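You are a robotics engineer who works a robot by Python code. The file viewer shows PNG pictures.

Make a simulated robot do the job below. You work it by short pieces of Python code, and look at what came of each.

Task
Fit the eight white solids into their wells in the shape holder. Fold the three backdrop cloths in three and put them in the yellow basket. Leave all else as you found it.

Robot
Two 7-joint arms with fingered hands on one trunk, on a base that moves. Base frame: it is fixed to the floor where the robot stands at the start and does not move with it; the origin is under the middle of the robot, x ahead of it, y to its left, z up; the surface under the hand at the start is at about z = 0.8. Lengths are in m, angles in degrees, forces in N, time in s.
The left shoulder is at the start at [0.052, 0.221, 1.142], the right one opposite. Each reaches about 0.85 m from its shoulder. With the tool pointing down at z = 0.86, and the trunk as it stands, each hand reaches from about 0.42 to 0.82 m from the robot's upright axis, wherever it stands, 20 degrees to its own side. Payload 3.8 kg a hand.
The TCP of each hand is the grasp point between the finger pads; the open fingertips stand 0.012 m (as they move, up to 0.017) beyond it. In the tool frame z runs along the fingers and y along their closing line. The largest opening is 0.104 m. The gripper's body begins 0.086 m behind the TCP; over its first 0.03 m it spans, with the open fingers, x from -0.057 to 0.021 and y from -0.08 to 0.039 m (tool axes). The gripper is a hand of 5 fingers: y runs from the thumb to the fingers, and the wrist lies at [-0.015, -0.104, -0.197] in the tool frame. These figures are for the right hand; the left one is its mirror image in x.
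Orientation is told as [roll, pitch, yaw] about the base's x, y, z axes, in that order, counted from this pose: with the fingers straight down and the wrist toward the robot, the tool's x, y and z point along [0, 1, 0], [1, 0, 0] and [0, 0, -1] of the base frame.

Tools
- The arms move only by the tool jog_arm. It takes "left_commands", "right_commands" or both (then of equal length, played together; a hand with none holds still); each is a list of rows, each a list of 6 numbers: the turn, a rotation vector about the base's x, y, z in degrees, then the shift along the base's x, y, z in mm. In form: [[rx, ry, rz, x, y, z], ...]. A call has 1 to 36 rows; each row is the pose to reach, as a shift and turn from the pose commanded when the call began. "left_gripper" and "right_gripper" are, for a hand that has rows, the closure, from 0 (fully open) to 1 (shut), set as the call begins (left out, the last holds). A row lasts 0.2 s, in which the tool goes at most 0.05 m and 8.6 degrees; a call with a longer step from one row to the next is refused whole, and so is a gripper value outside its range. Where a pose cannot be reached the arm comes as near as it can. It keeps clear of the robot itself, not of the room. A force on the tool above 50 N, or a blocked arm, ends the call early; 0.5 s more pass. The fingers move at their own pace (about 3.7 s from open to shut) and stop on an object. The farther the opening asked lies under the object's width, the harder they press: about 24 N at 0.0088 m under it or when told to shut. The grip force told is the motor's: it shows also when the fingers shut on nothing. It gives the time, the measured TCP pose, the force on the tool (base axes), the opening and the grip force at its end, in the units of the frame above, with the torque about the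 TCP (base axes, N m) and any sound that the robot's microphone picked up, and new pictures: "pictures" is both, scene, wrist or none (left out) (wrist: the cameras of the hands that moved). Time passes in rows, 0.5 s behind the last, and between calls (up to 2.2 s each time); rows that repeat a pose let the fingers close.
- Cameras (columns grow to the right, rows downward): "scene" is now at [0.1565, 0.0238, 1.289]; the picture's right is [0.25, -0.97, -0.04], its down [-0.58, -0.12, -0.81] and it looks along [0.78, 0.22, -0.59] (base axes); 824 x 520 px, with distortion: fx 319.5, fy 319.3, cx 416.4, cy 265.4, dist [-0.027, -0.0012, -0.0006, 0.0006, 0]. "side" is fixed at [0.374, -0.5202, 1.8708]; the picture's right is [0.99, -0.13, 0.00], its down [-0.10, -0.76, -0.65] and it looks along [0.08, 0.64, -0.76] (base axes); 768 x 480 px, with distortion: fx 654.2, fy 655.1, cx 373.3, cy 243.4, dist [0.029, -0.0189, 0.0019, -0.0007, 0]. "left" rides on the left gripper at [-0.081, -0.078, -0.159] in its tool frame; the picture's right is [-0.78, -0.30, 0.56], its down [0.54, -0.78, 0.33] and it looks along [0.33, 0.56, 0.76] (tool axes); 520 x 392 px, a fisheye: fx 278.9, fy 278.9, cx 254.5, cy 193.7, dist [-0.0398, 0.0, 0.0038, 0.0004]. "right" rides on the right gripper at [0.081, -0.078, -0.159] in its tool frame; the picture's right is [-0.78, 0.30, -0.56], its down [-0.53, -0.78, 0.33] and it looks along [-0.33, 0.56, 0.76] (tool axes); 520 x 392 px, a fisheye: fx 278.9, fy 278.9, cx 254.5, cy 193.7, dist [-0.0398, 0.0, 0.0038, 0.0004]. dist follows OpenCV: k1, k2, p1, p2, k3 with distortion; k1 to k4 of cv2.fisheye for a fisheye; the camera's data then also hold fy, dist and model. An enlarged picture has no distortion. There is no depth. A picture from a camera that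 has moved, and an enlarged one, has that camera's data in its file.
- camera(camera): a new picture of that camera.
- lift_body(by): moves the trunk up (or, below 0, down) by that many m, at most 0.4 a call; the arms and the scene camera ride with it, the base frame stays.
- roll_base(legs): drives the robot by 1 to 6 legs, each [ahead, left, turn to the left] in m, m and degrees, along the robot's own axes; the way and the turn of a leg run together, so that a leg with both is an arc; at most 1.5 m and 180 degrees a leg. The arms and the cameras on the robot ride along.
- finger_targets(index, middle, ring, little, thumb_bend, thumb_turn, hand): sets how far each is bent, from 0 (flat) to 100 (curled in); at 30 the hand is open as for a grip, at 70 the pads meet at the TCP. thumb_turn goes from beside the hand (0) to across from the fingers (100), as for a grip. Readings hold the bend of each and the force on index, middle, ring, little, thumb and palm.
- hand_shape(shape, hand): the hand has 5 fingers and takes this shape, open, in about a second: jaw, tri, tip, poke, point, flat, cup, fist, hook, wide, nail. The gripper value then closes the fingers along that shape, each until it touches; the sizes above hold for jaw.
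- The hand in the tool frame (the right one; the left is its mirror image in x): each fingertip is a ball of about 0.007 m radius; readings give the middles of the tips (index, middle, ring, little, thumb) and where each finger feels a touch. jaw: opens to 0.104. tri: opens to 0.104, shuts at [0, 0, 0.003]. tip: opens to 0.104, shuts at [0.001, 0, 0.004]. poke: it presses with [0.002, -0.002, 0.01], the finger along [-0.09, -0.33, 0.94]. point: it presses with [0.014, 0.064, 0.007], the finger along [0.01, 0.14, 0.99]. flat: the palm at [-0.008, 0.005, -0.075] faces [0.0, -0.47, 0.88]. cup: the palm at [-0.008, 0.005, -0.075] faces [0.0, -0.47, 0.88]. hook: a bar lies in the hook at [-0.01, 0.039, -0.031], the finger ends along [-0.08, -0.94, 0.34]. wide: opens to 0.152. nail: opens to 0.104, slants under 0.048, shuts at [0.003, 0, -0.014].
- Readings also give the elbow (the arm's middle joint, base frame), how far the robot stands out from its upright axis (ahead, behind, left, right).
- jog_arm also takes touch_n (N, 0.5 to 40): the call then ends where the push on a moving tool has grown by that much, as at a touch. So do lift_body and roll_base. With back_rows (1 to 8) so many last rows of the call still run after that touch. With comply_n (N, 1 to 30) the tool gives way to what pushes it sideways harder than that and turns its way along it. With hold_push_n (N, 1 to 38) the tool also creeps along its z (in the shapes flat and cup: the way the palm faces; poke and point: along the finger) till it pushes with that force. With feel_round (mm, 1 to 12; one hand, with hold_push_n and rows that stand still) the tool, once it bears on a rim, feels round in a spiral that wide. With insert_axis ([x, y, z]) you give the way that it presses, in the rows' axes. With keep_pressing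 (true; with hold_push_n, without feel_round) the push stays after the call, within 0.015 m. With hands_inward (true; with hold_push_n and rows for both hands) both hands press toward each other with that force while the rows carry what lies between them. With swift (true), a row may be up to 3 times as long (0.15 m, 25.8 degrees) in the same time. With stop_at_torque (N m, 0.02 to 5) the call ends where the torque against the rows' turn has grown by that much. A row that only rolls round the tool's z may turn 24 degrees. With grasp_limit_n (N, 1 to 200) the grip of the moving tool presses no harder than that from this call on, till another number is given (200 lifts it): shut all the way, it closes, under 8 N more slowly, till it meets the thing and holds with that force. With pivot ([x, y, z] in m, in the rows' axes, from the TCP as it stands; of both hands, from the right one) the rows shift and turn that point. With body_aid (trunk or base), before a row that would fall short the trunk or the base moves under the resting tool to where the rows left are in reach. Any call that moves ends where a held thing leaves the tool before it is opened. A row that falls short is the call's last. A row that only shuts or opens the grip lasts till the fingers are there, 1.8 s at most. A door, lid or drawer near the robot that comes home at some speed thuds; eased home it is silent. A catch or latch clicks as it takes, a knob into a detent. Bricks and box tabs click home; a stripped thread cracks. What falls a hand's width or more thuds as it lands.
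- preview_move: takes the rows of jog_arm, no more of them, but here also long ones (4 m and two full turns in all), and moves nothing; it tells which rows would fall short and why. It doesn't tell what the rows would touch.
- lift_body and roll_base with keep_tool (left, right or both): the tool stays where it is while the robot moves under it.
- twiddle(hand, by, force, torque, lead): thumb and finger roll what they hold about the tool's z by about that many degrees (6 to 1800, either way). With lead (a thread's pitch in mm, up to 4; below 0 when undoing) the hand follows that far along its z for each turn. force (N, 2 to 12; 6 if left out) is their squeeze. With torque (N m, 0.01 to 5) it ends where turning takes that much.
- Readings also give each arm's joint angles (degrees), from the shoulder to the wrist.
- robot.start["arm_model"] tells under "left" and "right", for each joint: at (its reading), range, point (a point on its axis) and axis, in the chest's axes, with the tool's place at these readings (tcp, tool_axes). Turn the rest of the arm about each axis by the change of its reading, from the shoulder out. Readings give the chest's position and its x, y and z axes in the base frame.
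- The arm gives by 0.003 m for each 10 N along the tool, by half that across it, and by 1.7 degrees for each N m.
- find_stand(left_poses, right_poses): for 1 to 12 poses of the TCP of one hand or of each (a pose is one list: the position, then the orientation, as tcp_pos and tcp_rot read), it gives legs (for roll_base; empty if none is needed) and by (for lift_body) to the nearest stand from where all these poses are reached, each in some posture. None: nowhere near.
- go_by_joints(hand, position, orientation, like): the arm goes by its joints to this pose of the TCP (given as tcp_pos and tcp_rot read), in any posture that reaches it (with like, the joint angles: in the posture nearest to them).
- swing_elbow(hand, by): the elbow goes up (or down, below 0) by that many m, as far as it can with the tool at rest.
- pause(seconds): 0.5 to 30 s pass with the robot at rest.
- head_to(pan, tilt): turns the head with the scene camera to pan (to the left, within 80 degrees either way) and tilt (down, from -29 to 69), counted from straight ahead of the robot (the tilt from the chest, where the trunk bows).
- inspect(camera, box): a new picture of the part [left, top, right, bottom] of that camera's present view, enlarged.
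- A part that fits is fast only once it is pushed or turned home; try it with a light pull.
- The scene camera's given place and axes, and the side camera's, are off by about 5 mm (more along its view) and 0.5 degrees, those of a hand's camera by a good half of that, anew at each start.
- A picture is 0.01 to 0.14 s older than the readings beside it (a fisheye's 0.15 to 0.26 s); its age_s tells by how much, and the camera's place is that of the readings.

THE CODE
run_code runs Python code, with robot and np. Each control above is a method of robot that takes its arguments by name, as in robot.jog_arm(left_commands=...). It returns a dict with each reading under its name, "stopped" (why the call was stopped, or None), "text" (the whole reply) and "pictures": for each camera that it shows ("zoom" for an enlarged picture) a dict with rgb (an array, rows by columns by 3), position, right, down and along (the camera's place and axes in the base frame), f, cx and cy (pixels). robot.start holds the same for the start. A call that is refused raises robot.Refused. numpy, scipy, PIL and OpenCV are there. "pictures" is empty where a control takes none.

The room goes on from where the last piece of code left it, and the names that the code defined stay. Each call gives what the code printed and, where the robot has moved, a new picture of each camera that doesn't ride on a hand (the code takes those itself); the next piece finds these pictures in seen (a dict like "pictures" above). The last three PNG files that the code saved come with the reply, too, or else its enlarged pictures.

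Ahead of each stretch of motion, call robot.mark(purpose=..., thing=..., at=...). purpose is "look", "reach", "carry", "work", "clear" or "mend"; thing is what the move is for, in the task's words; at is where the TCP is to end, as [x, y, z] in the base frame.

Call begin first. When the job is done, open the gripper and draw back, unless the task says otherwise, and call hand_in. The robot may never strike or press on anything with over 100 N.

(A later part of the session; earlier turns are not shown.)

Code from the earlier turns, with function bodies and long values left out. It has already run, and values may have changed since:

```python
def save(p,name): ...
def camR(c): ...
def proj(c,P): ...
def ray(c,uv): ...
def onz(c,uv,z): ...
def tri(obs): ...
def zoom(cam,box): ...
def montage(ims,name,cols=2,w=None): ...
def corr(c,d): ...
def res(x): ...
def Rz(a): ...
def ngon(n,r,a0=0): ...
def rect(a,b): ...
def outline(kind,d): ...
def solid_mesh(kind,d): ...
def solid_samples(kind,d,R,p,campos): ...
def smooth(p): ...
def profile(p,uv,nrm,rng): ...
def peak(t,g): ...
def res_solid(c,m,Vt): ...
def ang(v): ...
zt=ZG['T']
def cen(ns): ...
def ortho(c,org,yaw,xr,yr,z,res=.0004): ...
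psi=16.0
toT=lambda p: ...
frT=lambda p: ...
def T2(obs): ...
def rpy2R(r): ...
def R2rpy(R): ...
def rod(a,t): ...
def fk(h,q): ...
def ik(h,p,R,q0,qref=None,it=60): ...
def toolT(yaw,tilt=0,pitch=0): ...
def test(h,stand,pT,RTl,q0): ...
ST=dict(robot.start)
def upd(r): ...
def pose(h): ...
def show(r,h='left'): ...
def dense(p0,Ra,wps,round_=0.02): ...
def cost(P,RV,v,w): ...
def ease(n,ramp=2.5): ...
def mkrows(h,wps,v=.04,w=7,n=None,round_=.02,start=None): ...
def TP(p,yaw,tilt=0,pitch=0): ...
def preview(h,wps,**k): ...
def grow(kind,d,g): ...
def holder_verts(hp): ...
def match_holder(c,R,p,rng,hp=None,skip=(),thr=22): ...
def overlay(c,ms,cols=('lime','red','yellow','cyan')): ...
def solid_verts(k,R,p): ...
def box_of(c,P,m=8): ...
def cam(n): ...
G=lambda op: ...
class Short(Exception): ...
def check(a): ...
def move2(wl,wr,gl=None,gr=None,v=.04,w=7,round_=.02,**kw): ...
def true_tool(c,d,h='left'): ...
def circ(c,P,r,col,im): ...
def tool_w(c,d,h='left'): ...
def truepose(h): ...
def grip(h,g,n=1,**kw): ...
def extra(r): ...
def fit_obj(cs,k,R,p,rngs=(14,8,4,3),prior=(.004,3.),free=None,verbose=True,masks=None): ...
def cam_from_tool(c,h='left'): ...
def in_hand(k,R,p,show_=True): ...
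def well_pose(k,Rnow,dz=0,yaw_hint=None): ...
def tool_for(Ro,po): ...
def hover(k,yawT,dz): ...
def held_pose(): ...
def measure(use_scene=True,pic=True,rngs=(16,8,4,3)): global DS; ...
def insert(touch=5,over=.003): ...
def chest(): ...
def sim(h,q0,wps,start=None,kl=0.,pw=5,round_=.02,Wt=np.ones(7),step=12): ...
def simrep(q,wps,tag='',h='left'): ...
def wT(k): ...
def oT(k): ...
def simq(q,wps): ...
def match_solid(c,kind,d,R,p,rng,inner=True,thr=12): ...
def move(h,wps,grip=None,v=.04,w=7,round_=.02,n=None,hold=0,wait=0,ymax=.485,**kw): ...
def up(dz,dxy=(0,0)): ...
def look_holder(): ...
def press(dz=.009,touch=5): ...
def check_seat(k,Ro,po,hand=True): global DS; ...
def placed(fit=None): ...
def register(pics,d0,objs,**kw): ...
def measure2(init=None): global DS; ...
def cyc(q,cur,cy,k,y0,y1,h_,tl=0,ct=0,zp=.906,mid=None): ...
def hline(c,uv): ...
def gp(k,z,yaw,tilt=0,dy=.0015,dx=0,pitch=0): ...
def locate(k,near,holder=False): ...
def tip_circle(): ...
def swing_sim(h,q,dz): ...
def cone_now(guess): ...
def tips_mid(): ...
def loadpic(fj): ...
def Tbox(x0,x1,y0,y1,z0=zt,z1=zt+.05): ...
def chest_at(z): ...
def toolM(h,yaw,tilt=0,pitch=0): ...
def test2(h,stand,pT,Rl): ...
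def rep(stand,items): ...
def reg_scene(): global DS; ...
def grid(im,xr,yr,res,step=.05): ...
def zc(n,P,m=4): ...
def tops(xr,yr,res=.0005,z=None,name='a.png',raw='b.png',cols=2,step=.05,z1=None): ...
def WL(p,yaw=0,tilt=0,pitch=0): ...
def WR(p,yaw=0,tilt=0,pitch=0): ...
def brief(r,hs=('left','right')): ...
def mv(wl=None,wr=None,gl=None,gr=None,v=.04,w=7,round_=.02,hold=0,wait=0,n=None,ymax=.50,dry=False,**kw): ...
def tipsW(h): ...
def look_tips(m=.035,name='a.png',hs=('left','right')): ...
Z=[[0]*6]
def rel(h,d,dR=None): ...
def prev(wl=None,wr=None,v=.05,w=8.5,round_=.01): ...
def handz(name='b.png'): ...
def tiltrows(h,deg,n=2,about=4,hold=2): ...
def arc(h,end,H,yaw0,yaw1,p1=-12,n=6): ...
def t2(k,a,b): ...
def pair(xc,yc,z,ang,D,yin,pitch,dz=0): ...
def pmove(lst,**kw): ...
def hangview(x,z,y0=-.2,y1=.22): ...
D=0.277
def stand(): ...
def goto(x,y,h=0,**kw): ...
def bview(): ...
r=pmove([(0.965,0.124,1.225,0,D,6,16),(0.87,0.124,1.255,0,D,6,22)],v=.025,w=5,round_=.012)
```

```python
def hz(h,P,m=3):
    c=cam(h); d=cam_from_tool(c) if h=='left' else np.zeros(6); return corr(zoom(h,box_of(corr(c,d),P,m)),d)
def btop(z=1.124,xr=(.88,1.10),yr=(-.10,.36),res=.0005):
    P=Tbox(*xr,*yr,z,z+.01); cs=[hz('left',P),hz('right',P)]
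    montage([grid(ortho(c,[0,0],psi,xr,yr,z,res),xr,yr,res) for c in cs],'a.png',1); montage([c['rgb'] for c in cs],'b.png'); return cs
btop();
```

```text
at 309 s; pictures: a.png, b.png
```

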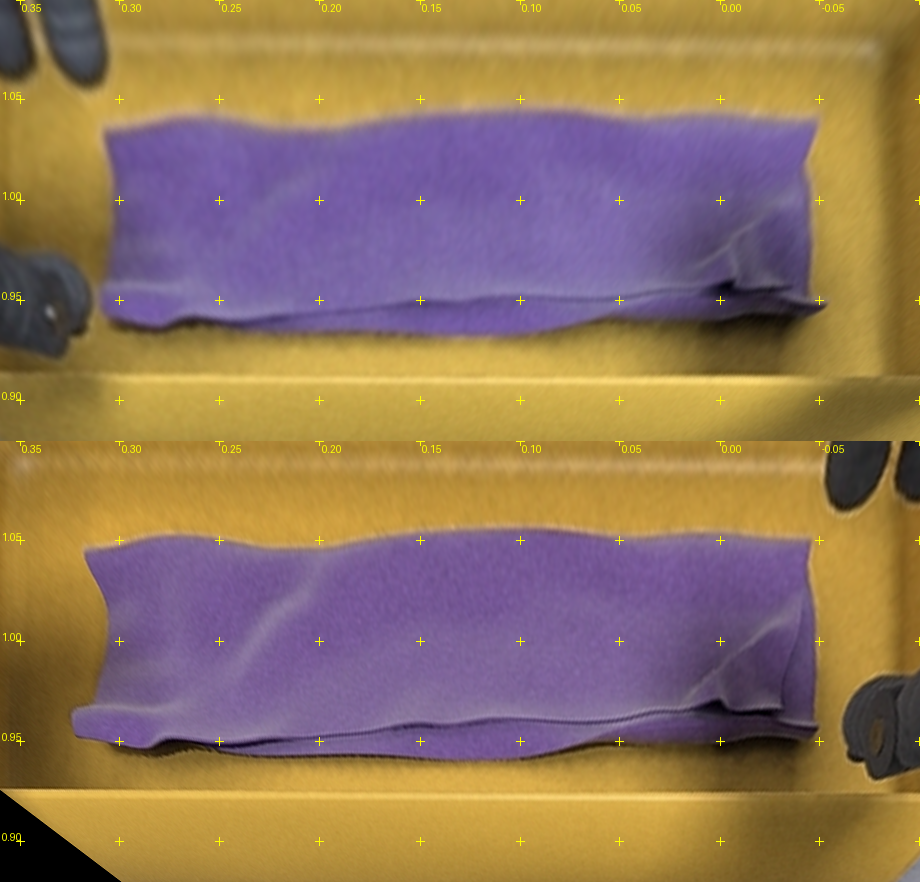

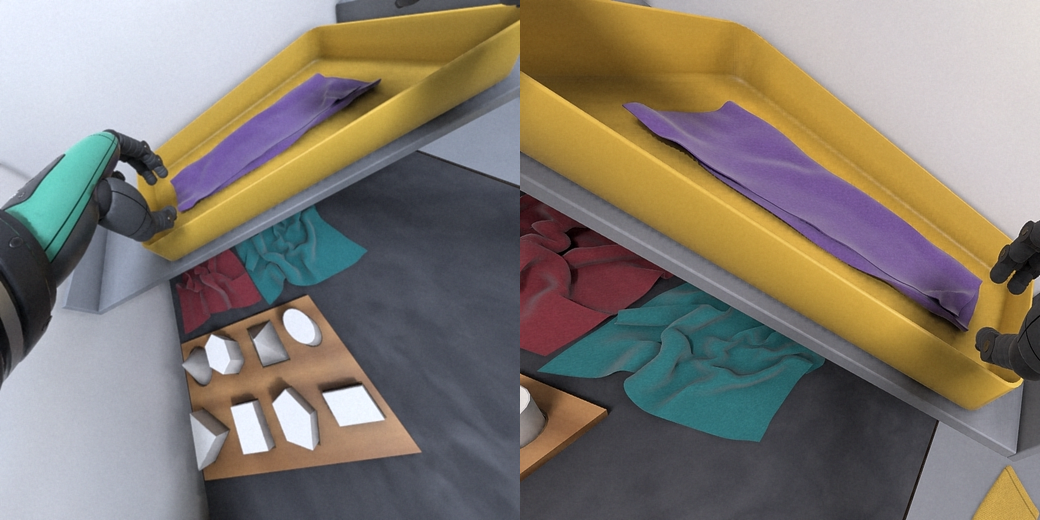

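```python
robot.mark(purpose='reach',thing='teal backdrop cloth (right corner)',at=frT([0.871,0.087,0.815]).tolist())
pR=np.array([0.871,0.087,zt+.018])
wl=[WL((0.775,0.265,1.24),-10,0,20),WL((0.775,0.28,1.12),-14,0,12),WL((0.785,0.29,1.02),-15,0,5)]
wr=[WR((0.775,-0.01,1.24),-8,0,20),WR((0.765,0.02,1.03),-12,0,8),WR((0.80,0.055,0.92),-14,0,3),WR(pR+[-.004,0,.035],-14,0,.5),WR(pR,-14,0,.5)]
r=mv(wl,wr,gl=G(.028),gr=G(.028),v=.04,w=6,round_=.015)
r=upd(robot.jog_arm(right_commands=Z*4,hold_push_n=7)); brief(r,['right'])
look_tips(hs=('right',)); handz()
```

```text
Traceback (most recent call last):
  File "code162", line 5, in <module>
    r=mv(wl,wr,gl=G(.028),gr=G(.028),v=.04,w=6,round_=.015)
  File "code107", line 19, in mv
    if ey>ymax: raise Short('elbow y %.3f'%ey)
                ^^^^^^^^^^^^^^^^^^^^^^^^^^^^^^
Short: elbow y 0.532
at 309 s; pictures: scene, side
```

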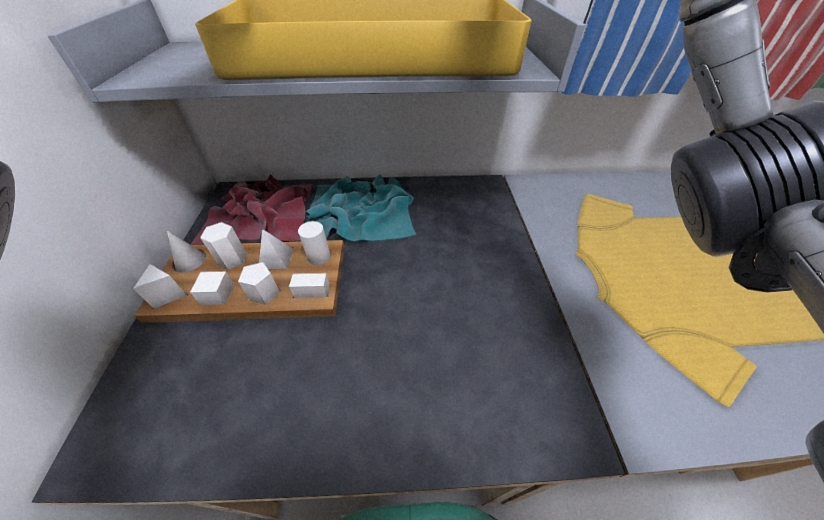

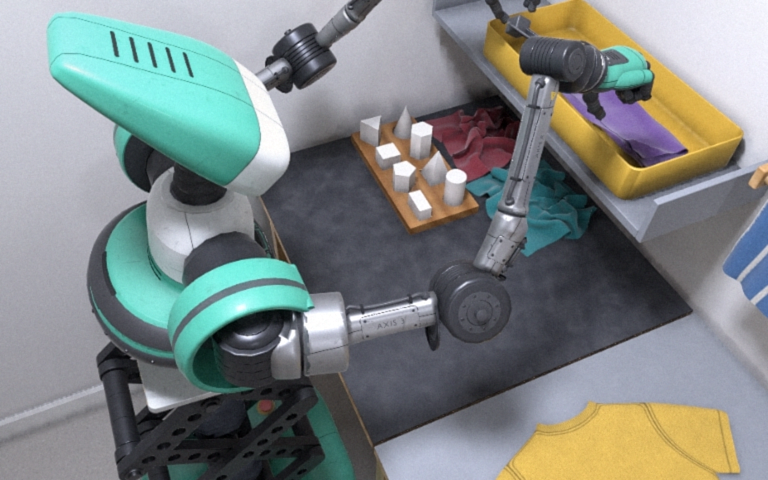

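```python
r=mv(None,wr,gr=G(.028),v=.04,w=6,round_=.015)
r=upd(robot.jog_arm(right_commands=Z*4,hold_push_n=7)); brief(r,['right'])
look_tips(hs=('right',)); handz()
```

```text
t 312.8 stop None
  r T [0.871  0.087  0.8191] rpy [ 0. -1. 14.] F [-0.5 -0.8  0.8] op 0.0288 grip 0.0 ff [0.0, 0.1, 0.0, 0.1, 0.0, 0.1] q [ 60   7 -46  65  24 -66  25] elb [ 0.5  -0.14  0.98]
t 313.8 stop None
  r T [0.8711 0.0873 0.8151] rpy [ 0. -1. 14.] F [-0.5 -1.1  7.4] op 0.029 grip 0.0 ff [0.1, 0.0, 0.0, 0.0, 4.1, 0.0] q [ 60   7 -46  64  24 -65  25] elb [ 0.5  -0.14  0.98]
at 314 s; pictures: scene, side, a.png, b.png
```

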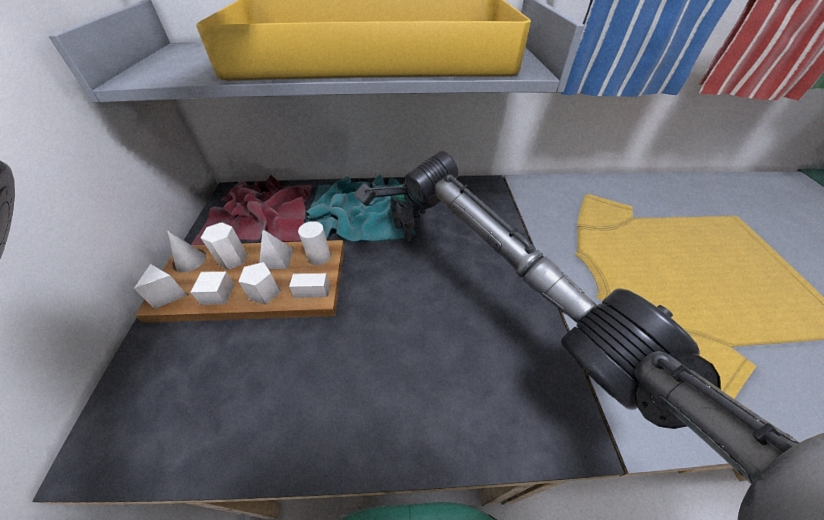

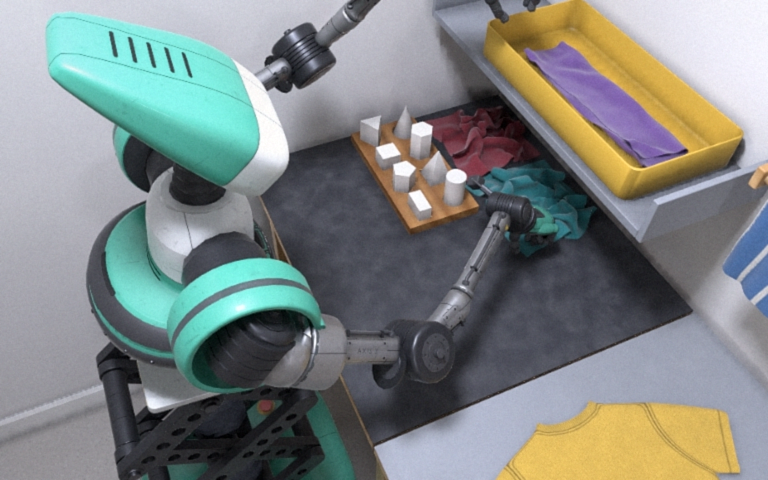

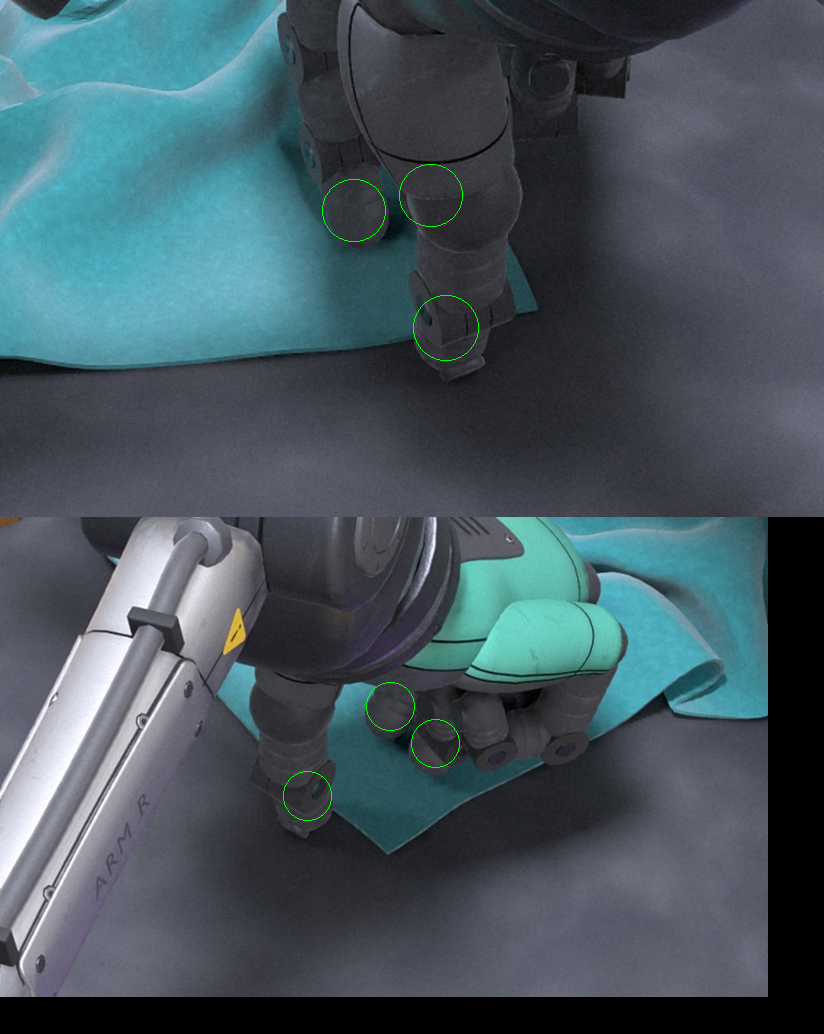

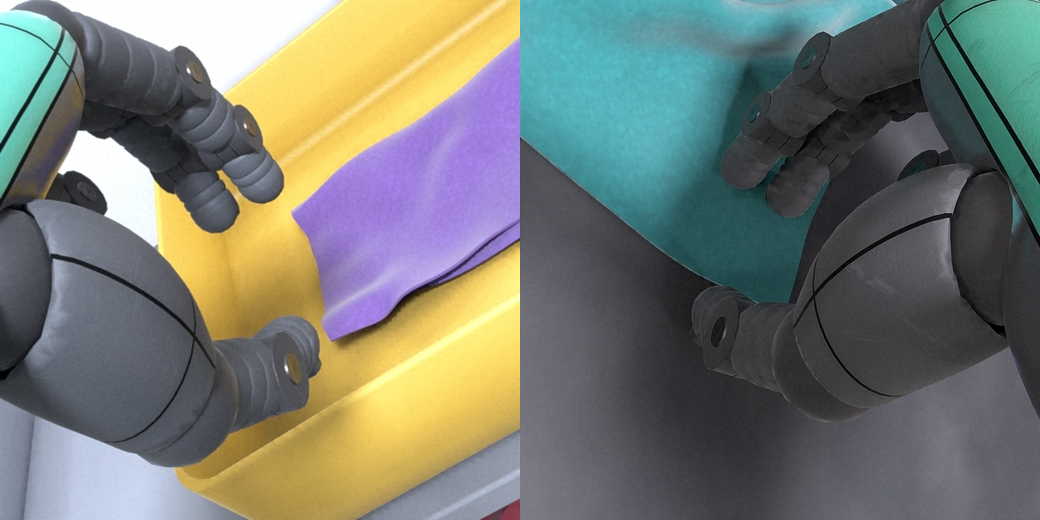

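```python
r=upd(robot.jog_arm(right_commands=Z*6,right_gripper=1.,hold_push_n=7)); brief(r,['right']); print(ST['right_fingertips'])
def held(h):
    f=np.array(ST[h+'_fingertips']); return ST[h+'_grasp_force']>18 and f[4,1]<-.0045
assert held('right')
robot.mark(purpose='carry',thing='teal backdrop cloth (out from behind the holder)',at=frT([0.87,-0.165,0.835]).tolist())
r=mv(None,[WR((0.875,0.06,0.836),-12,0,2),WR((0.875,-0.165,0.836),-2,0,4)],v=.025,w=5,round_=.008)
cs=tops((0.78,1.10),(-0.22,0.33),.0006)
```

```text
t 316.9 stop None
  r T [0.8711 0.0873 0.8161] rpy [ 0. -1. 14.] F [-0.1 -0.5  6.6] op 0.0 grip 23.5 ff [0.0, 0.1, 0.1, 0.1, 0.1, 0.0] q [ 60   7 -46  64  24 -66  25] elb [ 0.5  -0.14  0.98]
[[0.0102, -0.0018, 0.0031], [-0.0082, 0.0051, 0.0041], [-0.0243, -0.0071, -0.0654], [-0.0367, -0.0063, -0.0696], [-0.0021, -0.0083, 0.0035]]
t 320.0 stop None
  r T [ 0.8749 -0.1654  0.8315] rpy [-0. -3.  2.] F [-0.3 -0.1  0.4] op 0.0 grip 24.0 ff [0.0, 0.1, 0.1, 0.0, 0.0, 0.1] q [ 51  34 -32  78  34 -64  19] elb [ 0.45 -0.27  0.97]
at 320 s; pictures: scene, side, a.png, b.png
```

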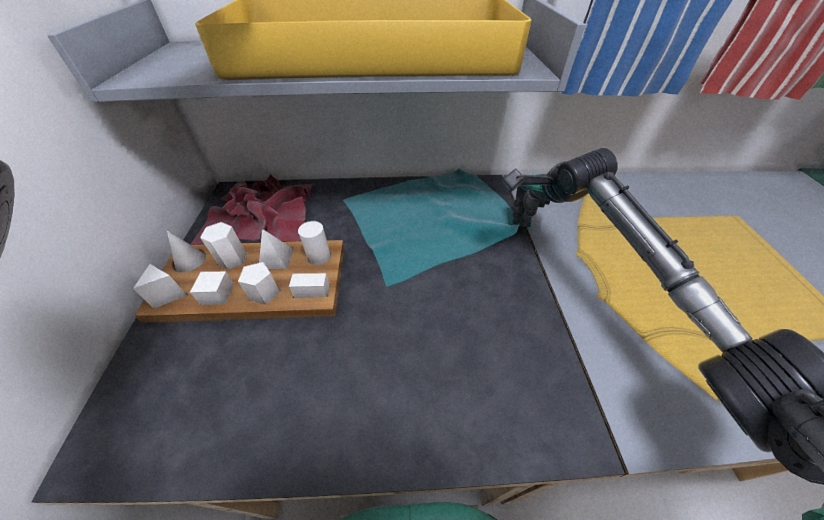

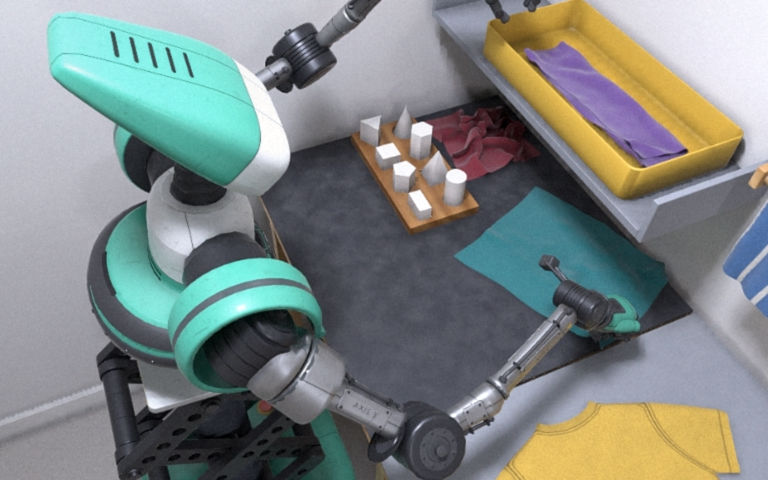

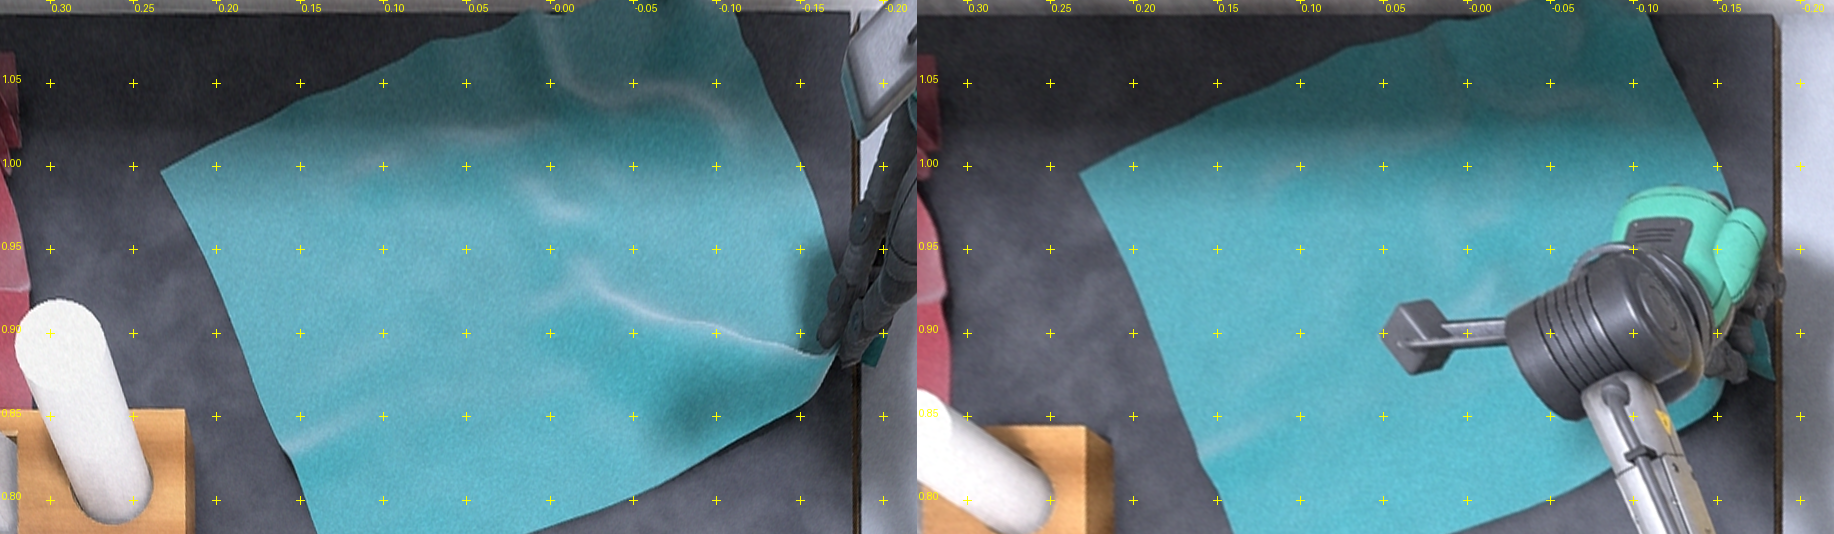

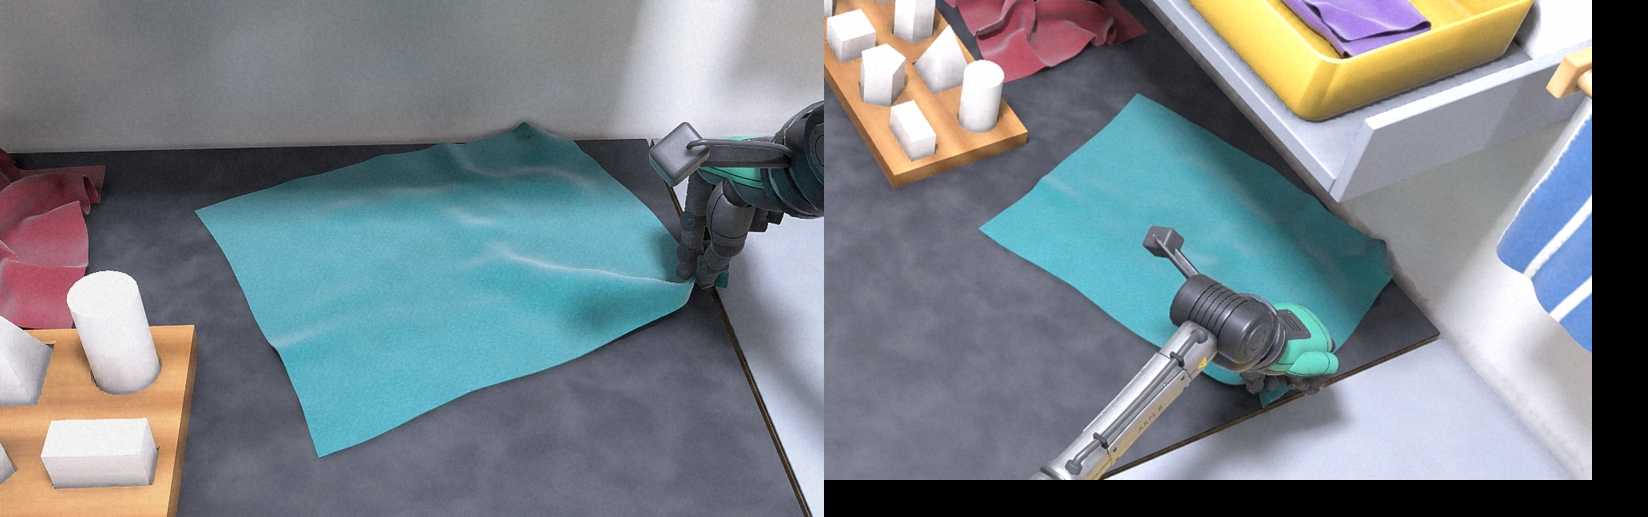

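```python
cs=tops((0.68,0.90),(-0.02,0.24),.0003,step=.02,raw=None)
```

```text
at 320 s; pictures: a.png
```

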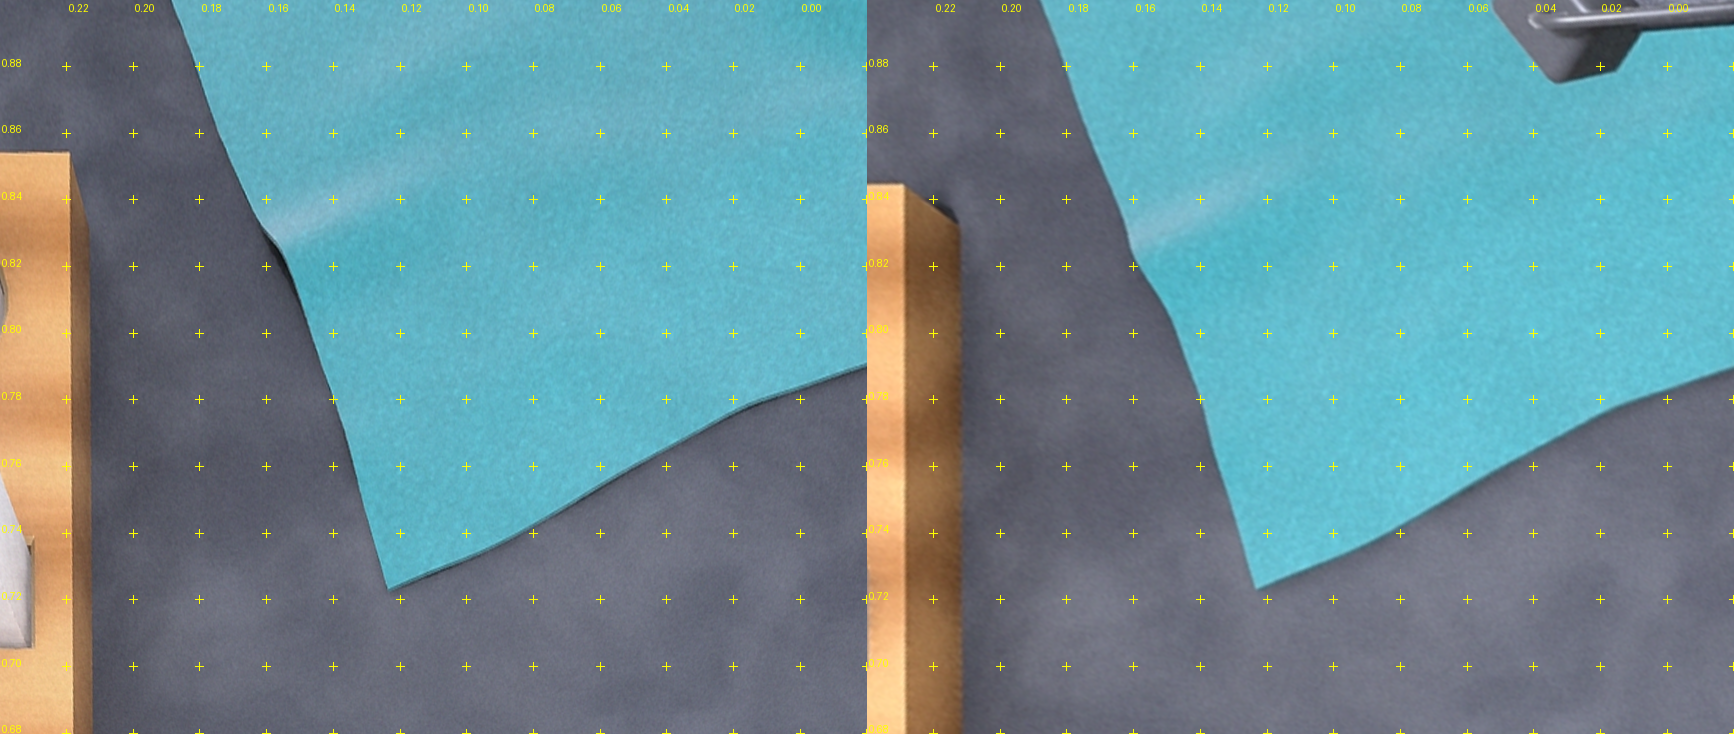

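```python
pL=np.array([0.743,0.1046,zt+.0165])
for yw in (20,10):
    wl=[WL((0.79,0.19,1.245),-3,0,15),WL((0.785,0.13,1.10),4,0,6),WL((0.77,0.11,0.93),yw,0,1),WL(pL+[0,0,.035],yw,0,.5),WL(pL,yw,0,.5)]
    simrep(ST['left_joint angles'],wl,str(yw)); print(prev(wl)[:120])
```

```text
20         q [ 75.  19. -84.  93.  30. -91.  93.] elbow end [0.52 0.39 1.03] max y 0.42 min z 1.03 q4 79..95 q6 min -103 q2 min 19
every row is in reach
left fingertips at the last pose, as now bent (base frame): [[0.712, 0.309, 0.816], [0.702, 0.324,
10         q [ 74.  22. -83.  96.  30. -85.  84.] elbow end [0.51 0.4  1.03] max y 0.42 min z 1.03 q4 79..98 q6 min -103 q2 min 21
every row is in reach
left fingertips at the last pose, as now bent (base frame): [[0.713, 0.305, 0.816], [0.705, 0.321,
at 320 s; pictures: scene, side
```

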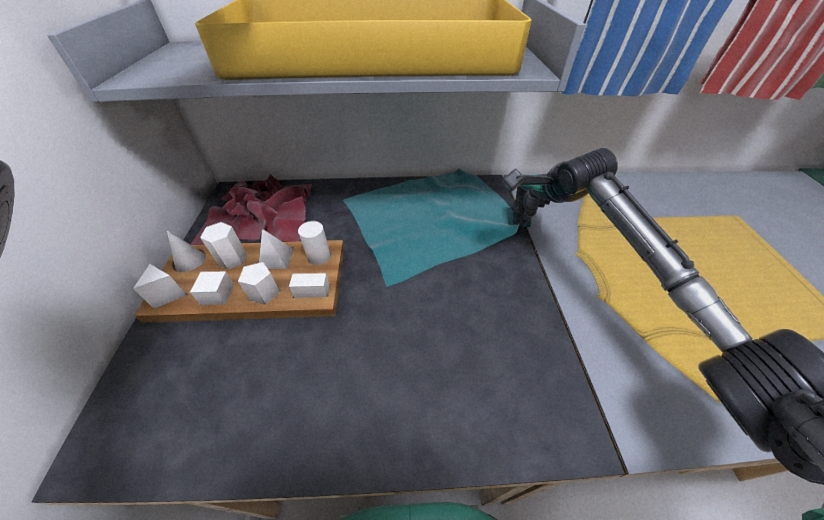

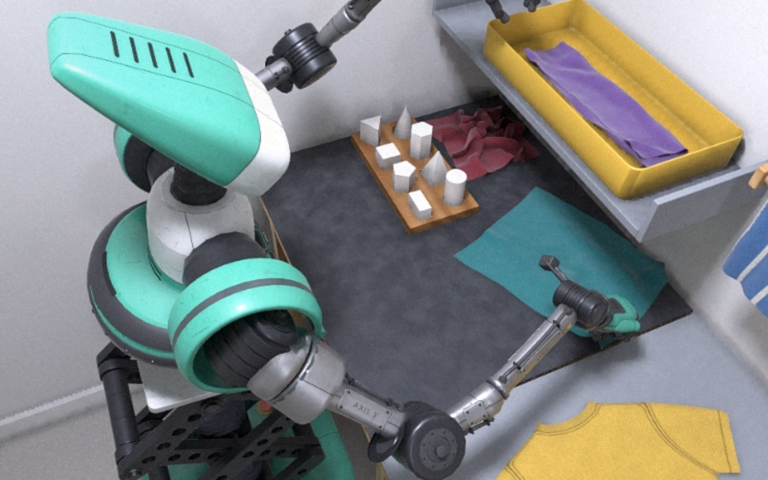

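```python
robot.mark(purpose='reach',thing='teal backdrop cloth (left corner)',at=frT([0.743,0.105,0.814]).tolist())
yw=17
wl=[WL((0.785,0.19,1.245),-3,0,15),WL((0.78,0.13,1.10),4,0,6),WL((0.765,0.11,0.93),yw,0,1),WL(pL+[0,0,.035],yw,0,.5),WL(pL,yw,0,.5)]
r=mv(wl,None,gl=G(.028),v=.04,w=6,round_=.015)
r=upd(robot.jog_arm(left_commands=Z*4,hold_push_n=7)); brief(r,['left'])
look_tips(hs=('left',)); handz()
```

```text
t 323.7 stop None
  l T [0.7432 0.1045 0.8178] rpy [-0. -1. 17.] F [-0.5  0.2  0.2] op 0.0299 grip 0.0 ff [0.0, 0.0, 0.0, 0.0, 0.0, 0.0] q [ 60  16 -67  94  15 -94  78] elb [0.48 0.38 0.97]
t 324.9 stop None
  l T [0.743  0.1045 0.8129] rpy [-0. -1. 17.] F [-1.4  0.6  9.1] op 0.0301 grip 0.1 ff [0.1, 0.0, 0.1, 0.0, 8.5, 0.0] q [ 59  16 -67  94  15 -93  78] elb [0.48 0.37 0.96]
at 325 s; pictures: scene, side, a.png, b.png
```

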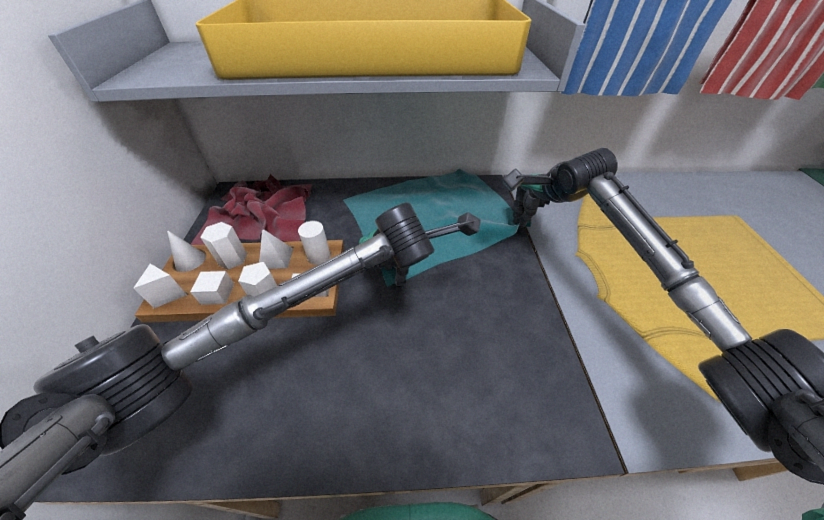

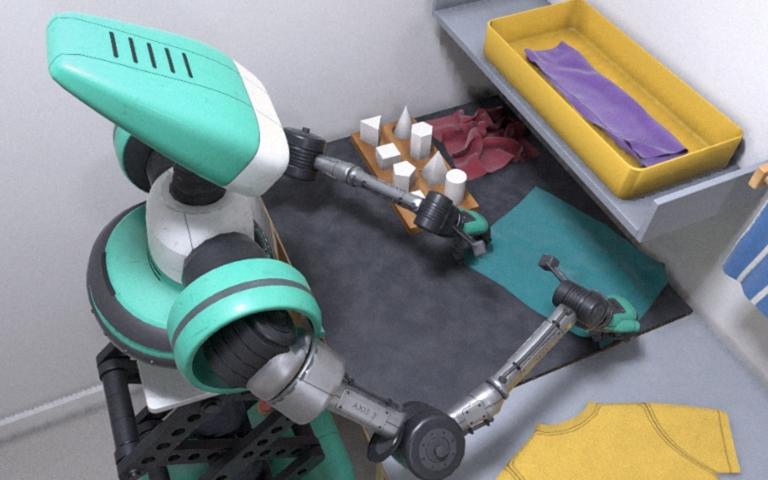

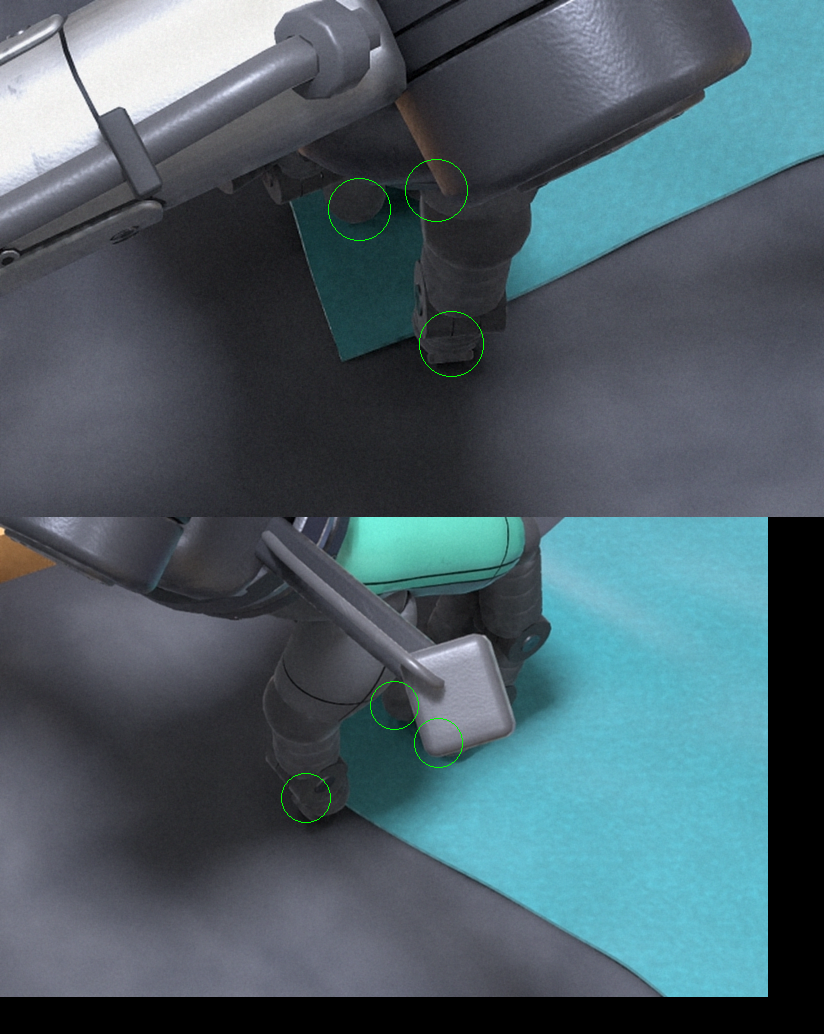

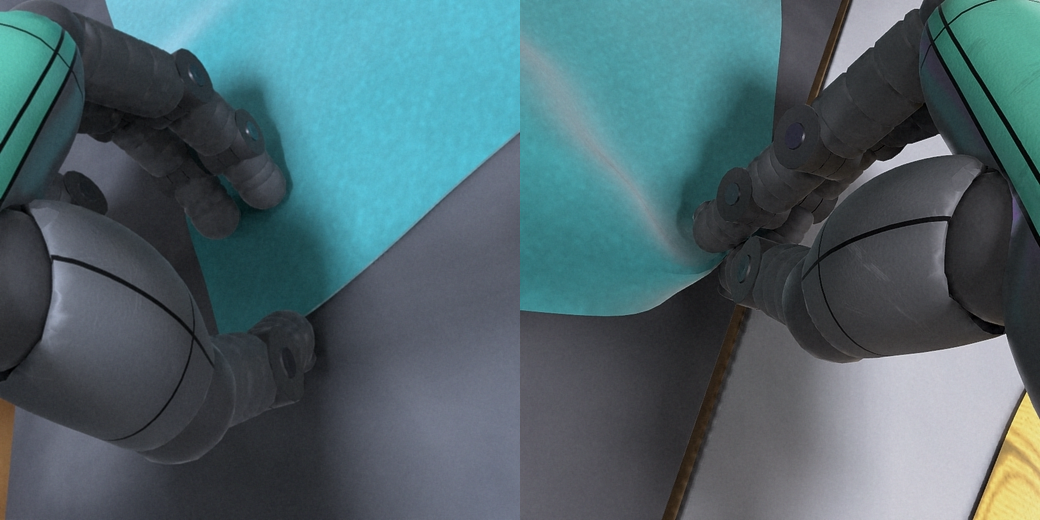

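```python
r=upd(robot.jog_arm(left_commands=tiltrows('left',1.6,n=1,hold=1),hold_push_n=7)); brief(r,['left'])
r=upd(robot.jog_arm(left_commands=Z*6,left_gripper=1.,hold_push_n=7)); brief(r,['left']); print(ST['left_fingertips'],held('left'))
handz(); print(np.linalg.norm(truepose('left')[0]-truepose('right')[0]))
```

```text
t 325.9 stop None
  l T [0.743  0.1042 0.8133] rpy [-0.  0. 17.] F [0.2 1.3 7.4] op 0.0255 grip 0.0 ff [0.1, 0.0, 0.1, 0.0, 2.4, 0.0] q [ 59  15 -66  93  16 -94  77] elb [0.48 0.37 0.97]
t 329.0 stop None
  l T [0.7434 0.1039 0.8135] rpy [-0.  1. 17.] F [-0.9 -0.   6.7] op 0.0 grip 24.1 ff [0.0, 0.1, 0.0, 0.0, 1.9, 0.1] q [ 59  15 -66  93  16 -94  77] elb [0.48 0.37 0.97]
[[-0.0105, 0.0038, 0.0047], [0.0081, 0.0051, 0.004], [0.0249, -0.0052, -0.0646], [0.0373, -0.0051, -0.0702], [-0.0001, -0.0084, 0.0037]] True
0.2999951894787925
at 329 s; pictures: scene, side, b.png
```

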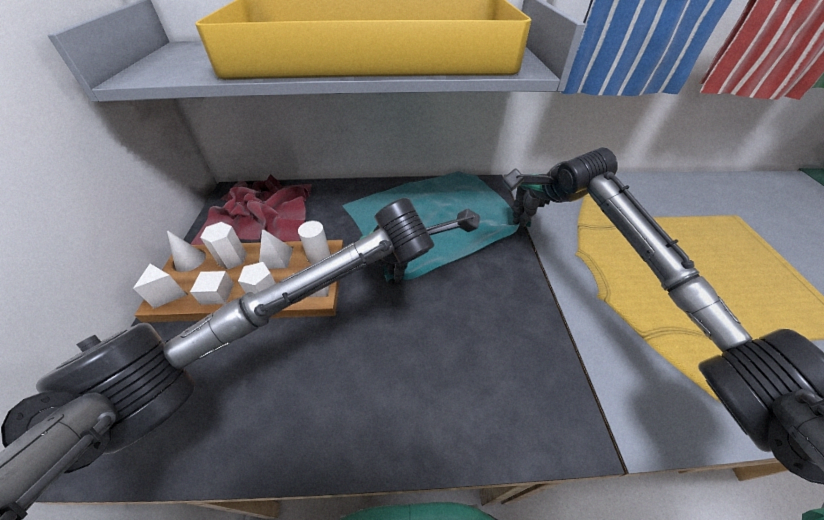

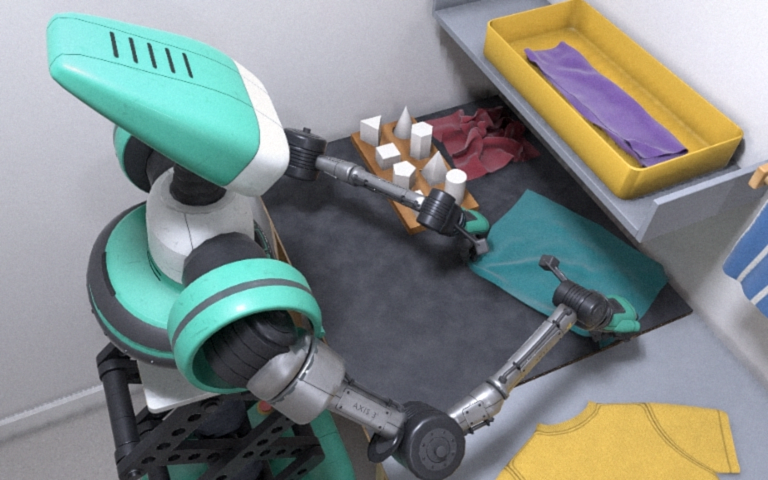

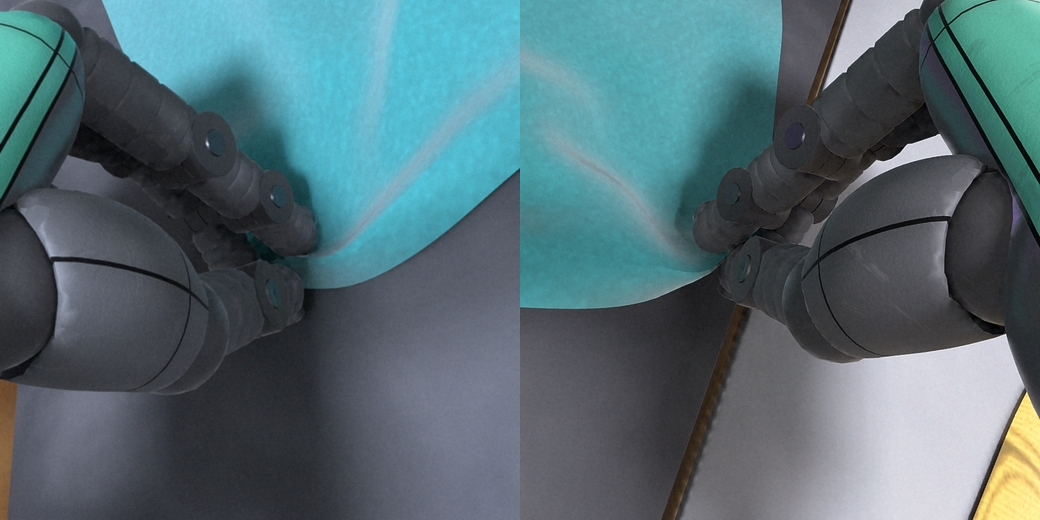

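```python
D=0.303
robot.mark(purpose='carry',thing='teal backdrop cloth',at=frT([0.62,0.15,1.105]).tolist())
r=pmove([(0.765,-0.025,0.885,14,D,6,3),(0.745,0.0,1.0,3,D,8,6),(0.735,0.038,1.108,0,D,8,8)],v=.03,w=6,round_=.015)
r=goto(0.08,0.057)
c1,c2=hangview(.62,1.11)
P=Tbox(.56,.68,-.2,.2,zt,1.12); c1=zc('scene',P); c2=zc('side',P); montage([c1['rgb'],c2['rgb']],'a.png')
```

```text
t 332.3 stop None
  l T [0.7346 0.1896 1.1044] rpy [-0. -8. -8.] F [-0.2 -2.4  0.4] op 0.0 grip 23.6 ff [0.0, 0.0, 0.1, 0.0, 0.0, 0.1] q [  80   30  -42  112   46 -103   45] elb [0.51 0.45 1.08]
  r T [ 0.7356 -0.1132  1.1073] rpy [ 0. -8.  8.] F [-0.5  2.1  0.5] op 0.0 grip 24.4 ff [0.1, 0.0, 0.0, 0.0, 0.0, 0.1] q [  67   44  -24  116   52 -102   31] elb [ 0.46 -0.32  1.05]
t 334.6 stop None
  l T [0.6145 0.1453 1.1035] rpy [-0. -8. -8.] F [-0.2 -2.4  0.1] op 0.0 grip 24.1 ff [0.0, 0.0, 0.1, 0.1, 0.1, 0.1] q [  80   30  -42  112   46 -103   45] elb [0.39 0.41 1.08]
  r T [ 0.6147 -0.1574  1.1069] rpy [ 0. -8.  8.] F [-0.5  2.3  0. ] op 0.0 grip 23.8 ff [0.0, 0.0, 0.0, 0.2, 0.1, 0.1] q [  67   44  -24  115   52 -102   31] elb [ 0.34 -0.36  1.05]
stand [0.0823 0.0558 0.4   ]
at 339 s; pictures: scene, side, b.png, a.png
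```

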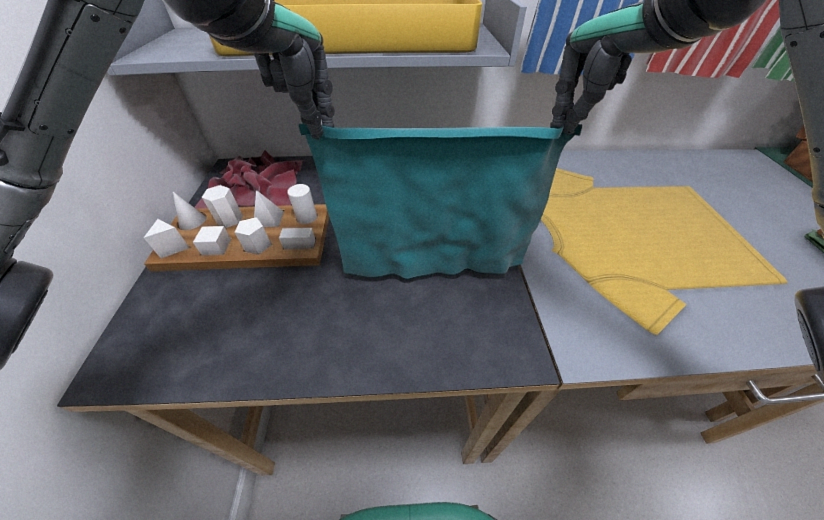

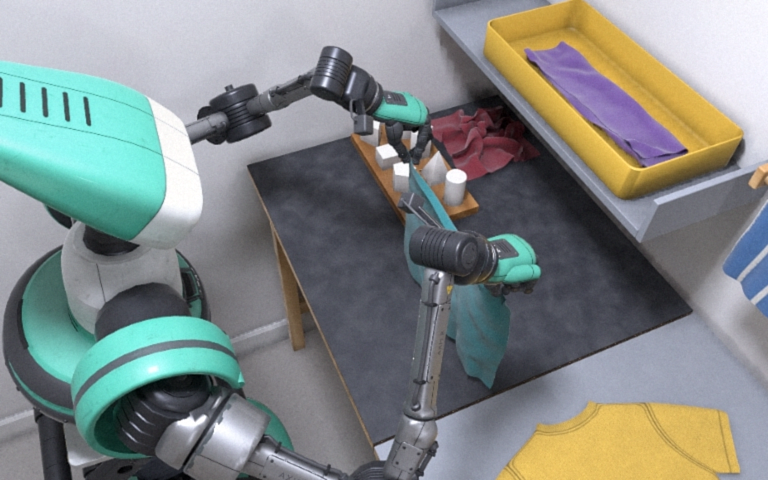

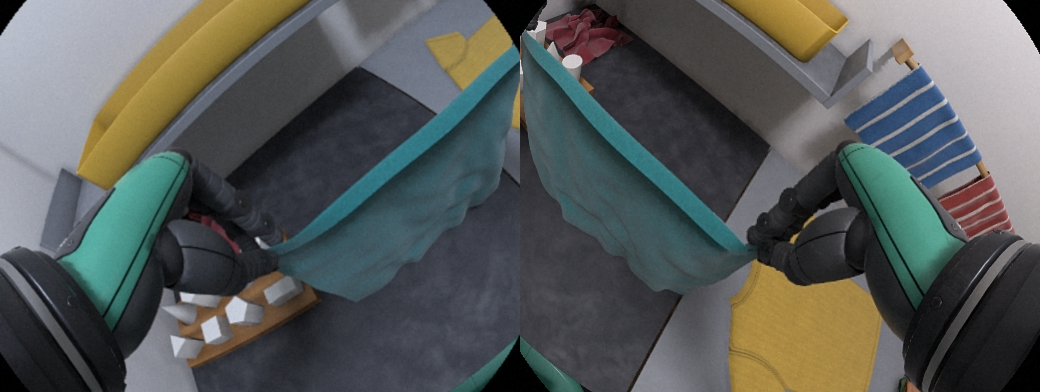

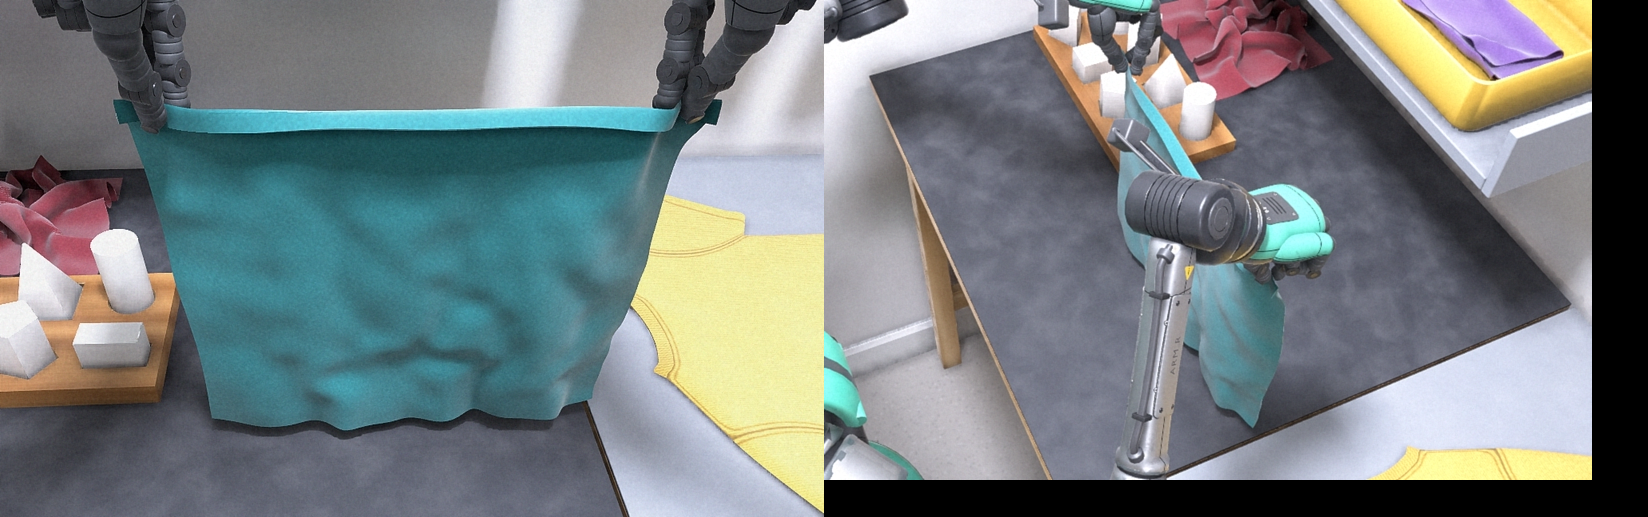

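```python
D=0.301
robot.mark(purpose='work',thing='teal backdrop cloth (lay flat)',at=frT([0.815,0.148,0.872]).tolist())
r=pmove([(0.565,-0.002,1.108,0,D,8,4),(0.567,-0.002,1.08,0,D,8,5),(0.725,-0.002,0.94,0,D,8,10),(0.815,-0.002,0.872,0,D,8,14)],v=.022,w=5,round_=.012)
reg_scene()
cs=tops((0.52,0.89),(-0.22,0.21),.0005,z1=zt+.07)
```

```text
t 343.6 stop None
  l T [0.8144 0.1477 0.8727] rpy [ -0. -14.  -8.] F [ 0.  -2.4  0.3] op 0.0 grip 24.1 ff [0.0, 0.0, 0.0, 0.0, 0.0, 0.0] q [ 72  21 -62  65  32 -50  38] elb [0.39 0.36 1.03]
  r T [ 0.8143 -0.1523  0.8716] rpy [ -0. -14.   8.] F [-0.2  2.7  0.2] op 0.0 grip 23.5 ff [0.0, 0.1, 0.0, 0.1, 0.0, 0.1] q [ 61  29 -40  69  35 -52  17] elb [ 0.36 -0.29  0.99]
reg [ 1.6 -6.2  2. ] [ 0.57 -0.5   0.84] n 409 med 0.38 inl 0.92
at 344 s; pictures: scene, side, a.png, b.png
```

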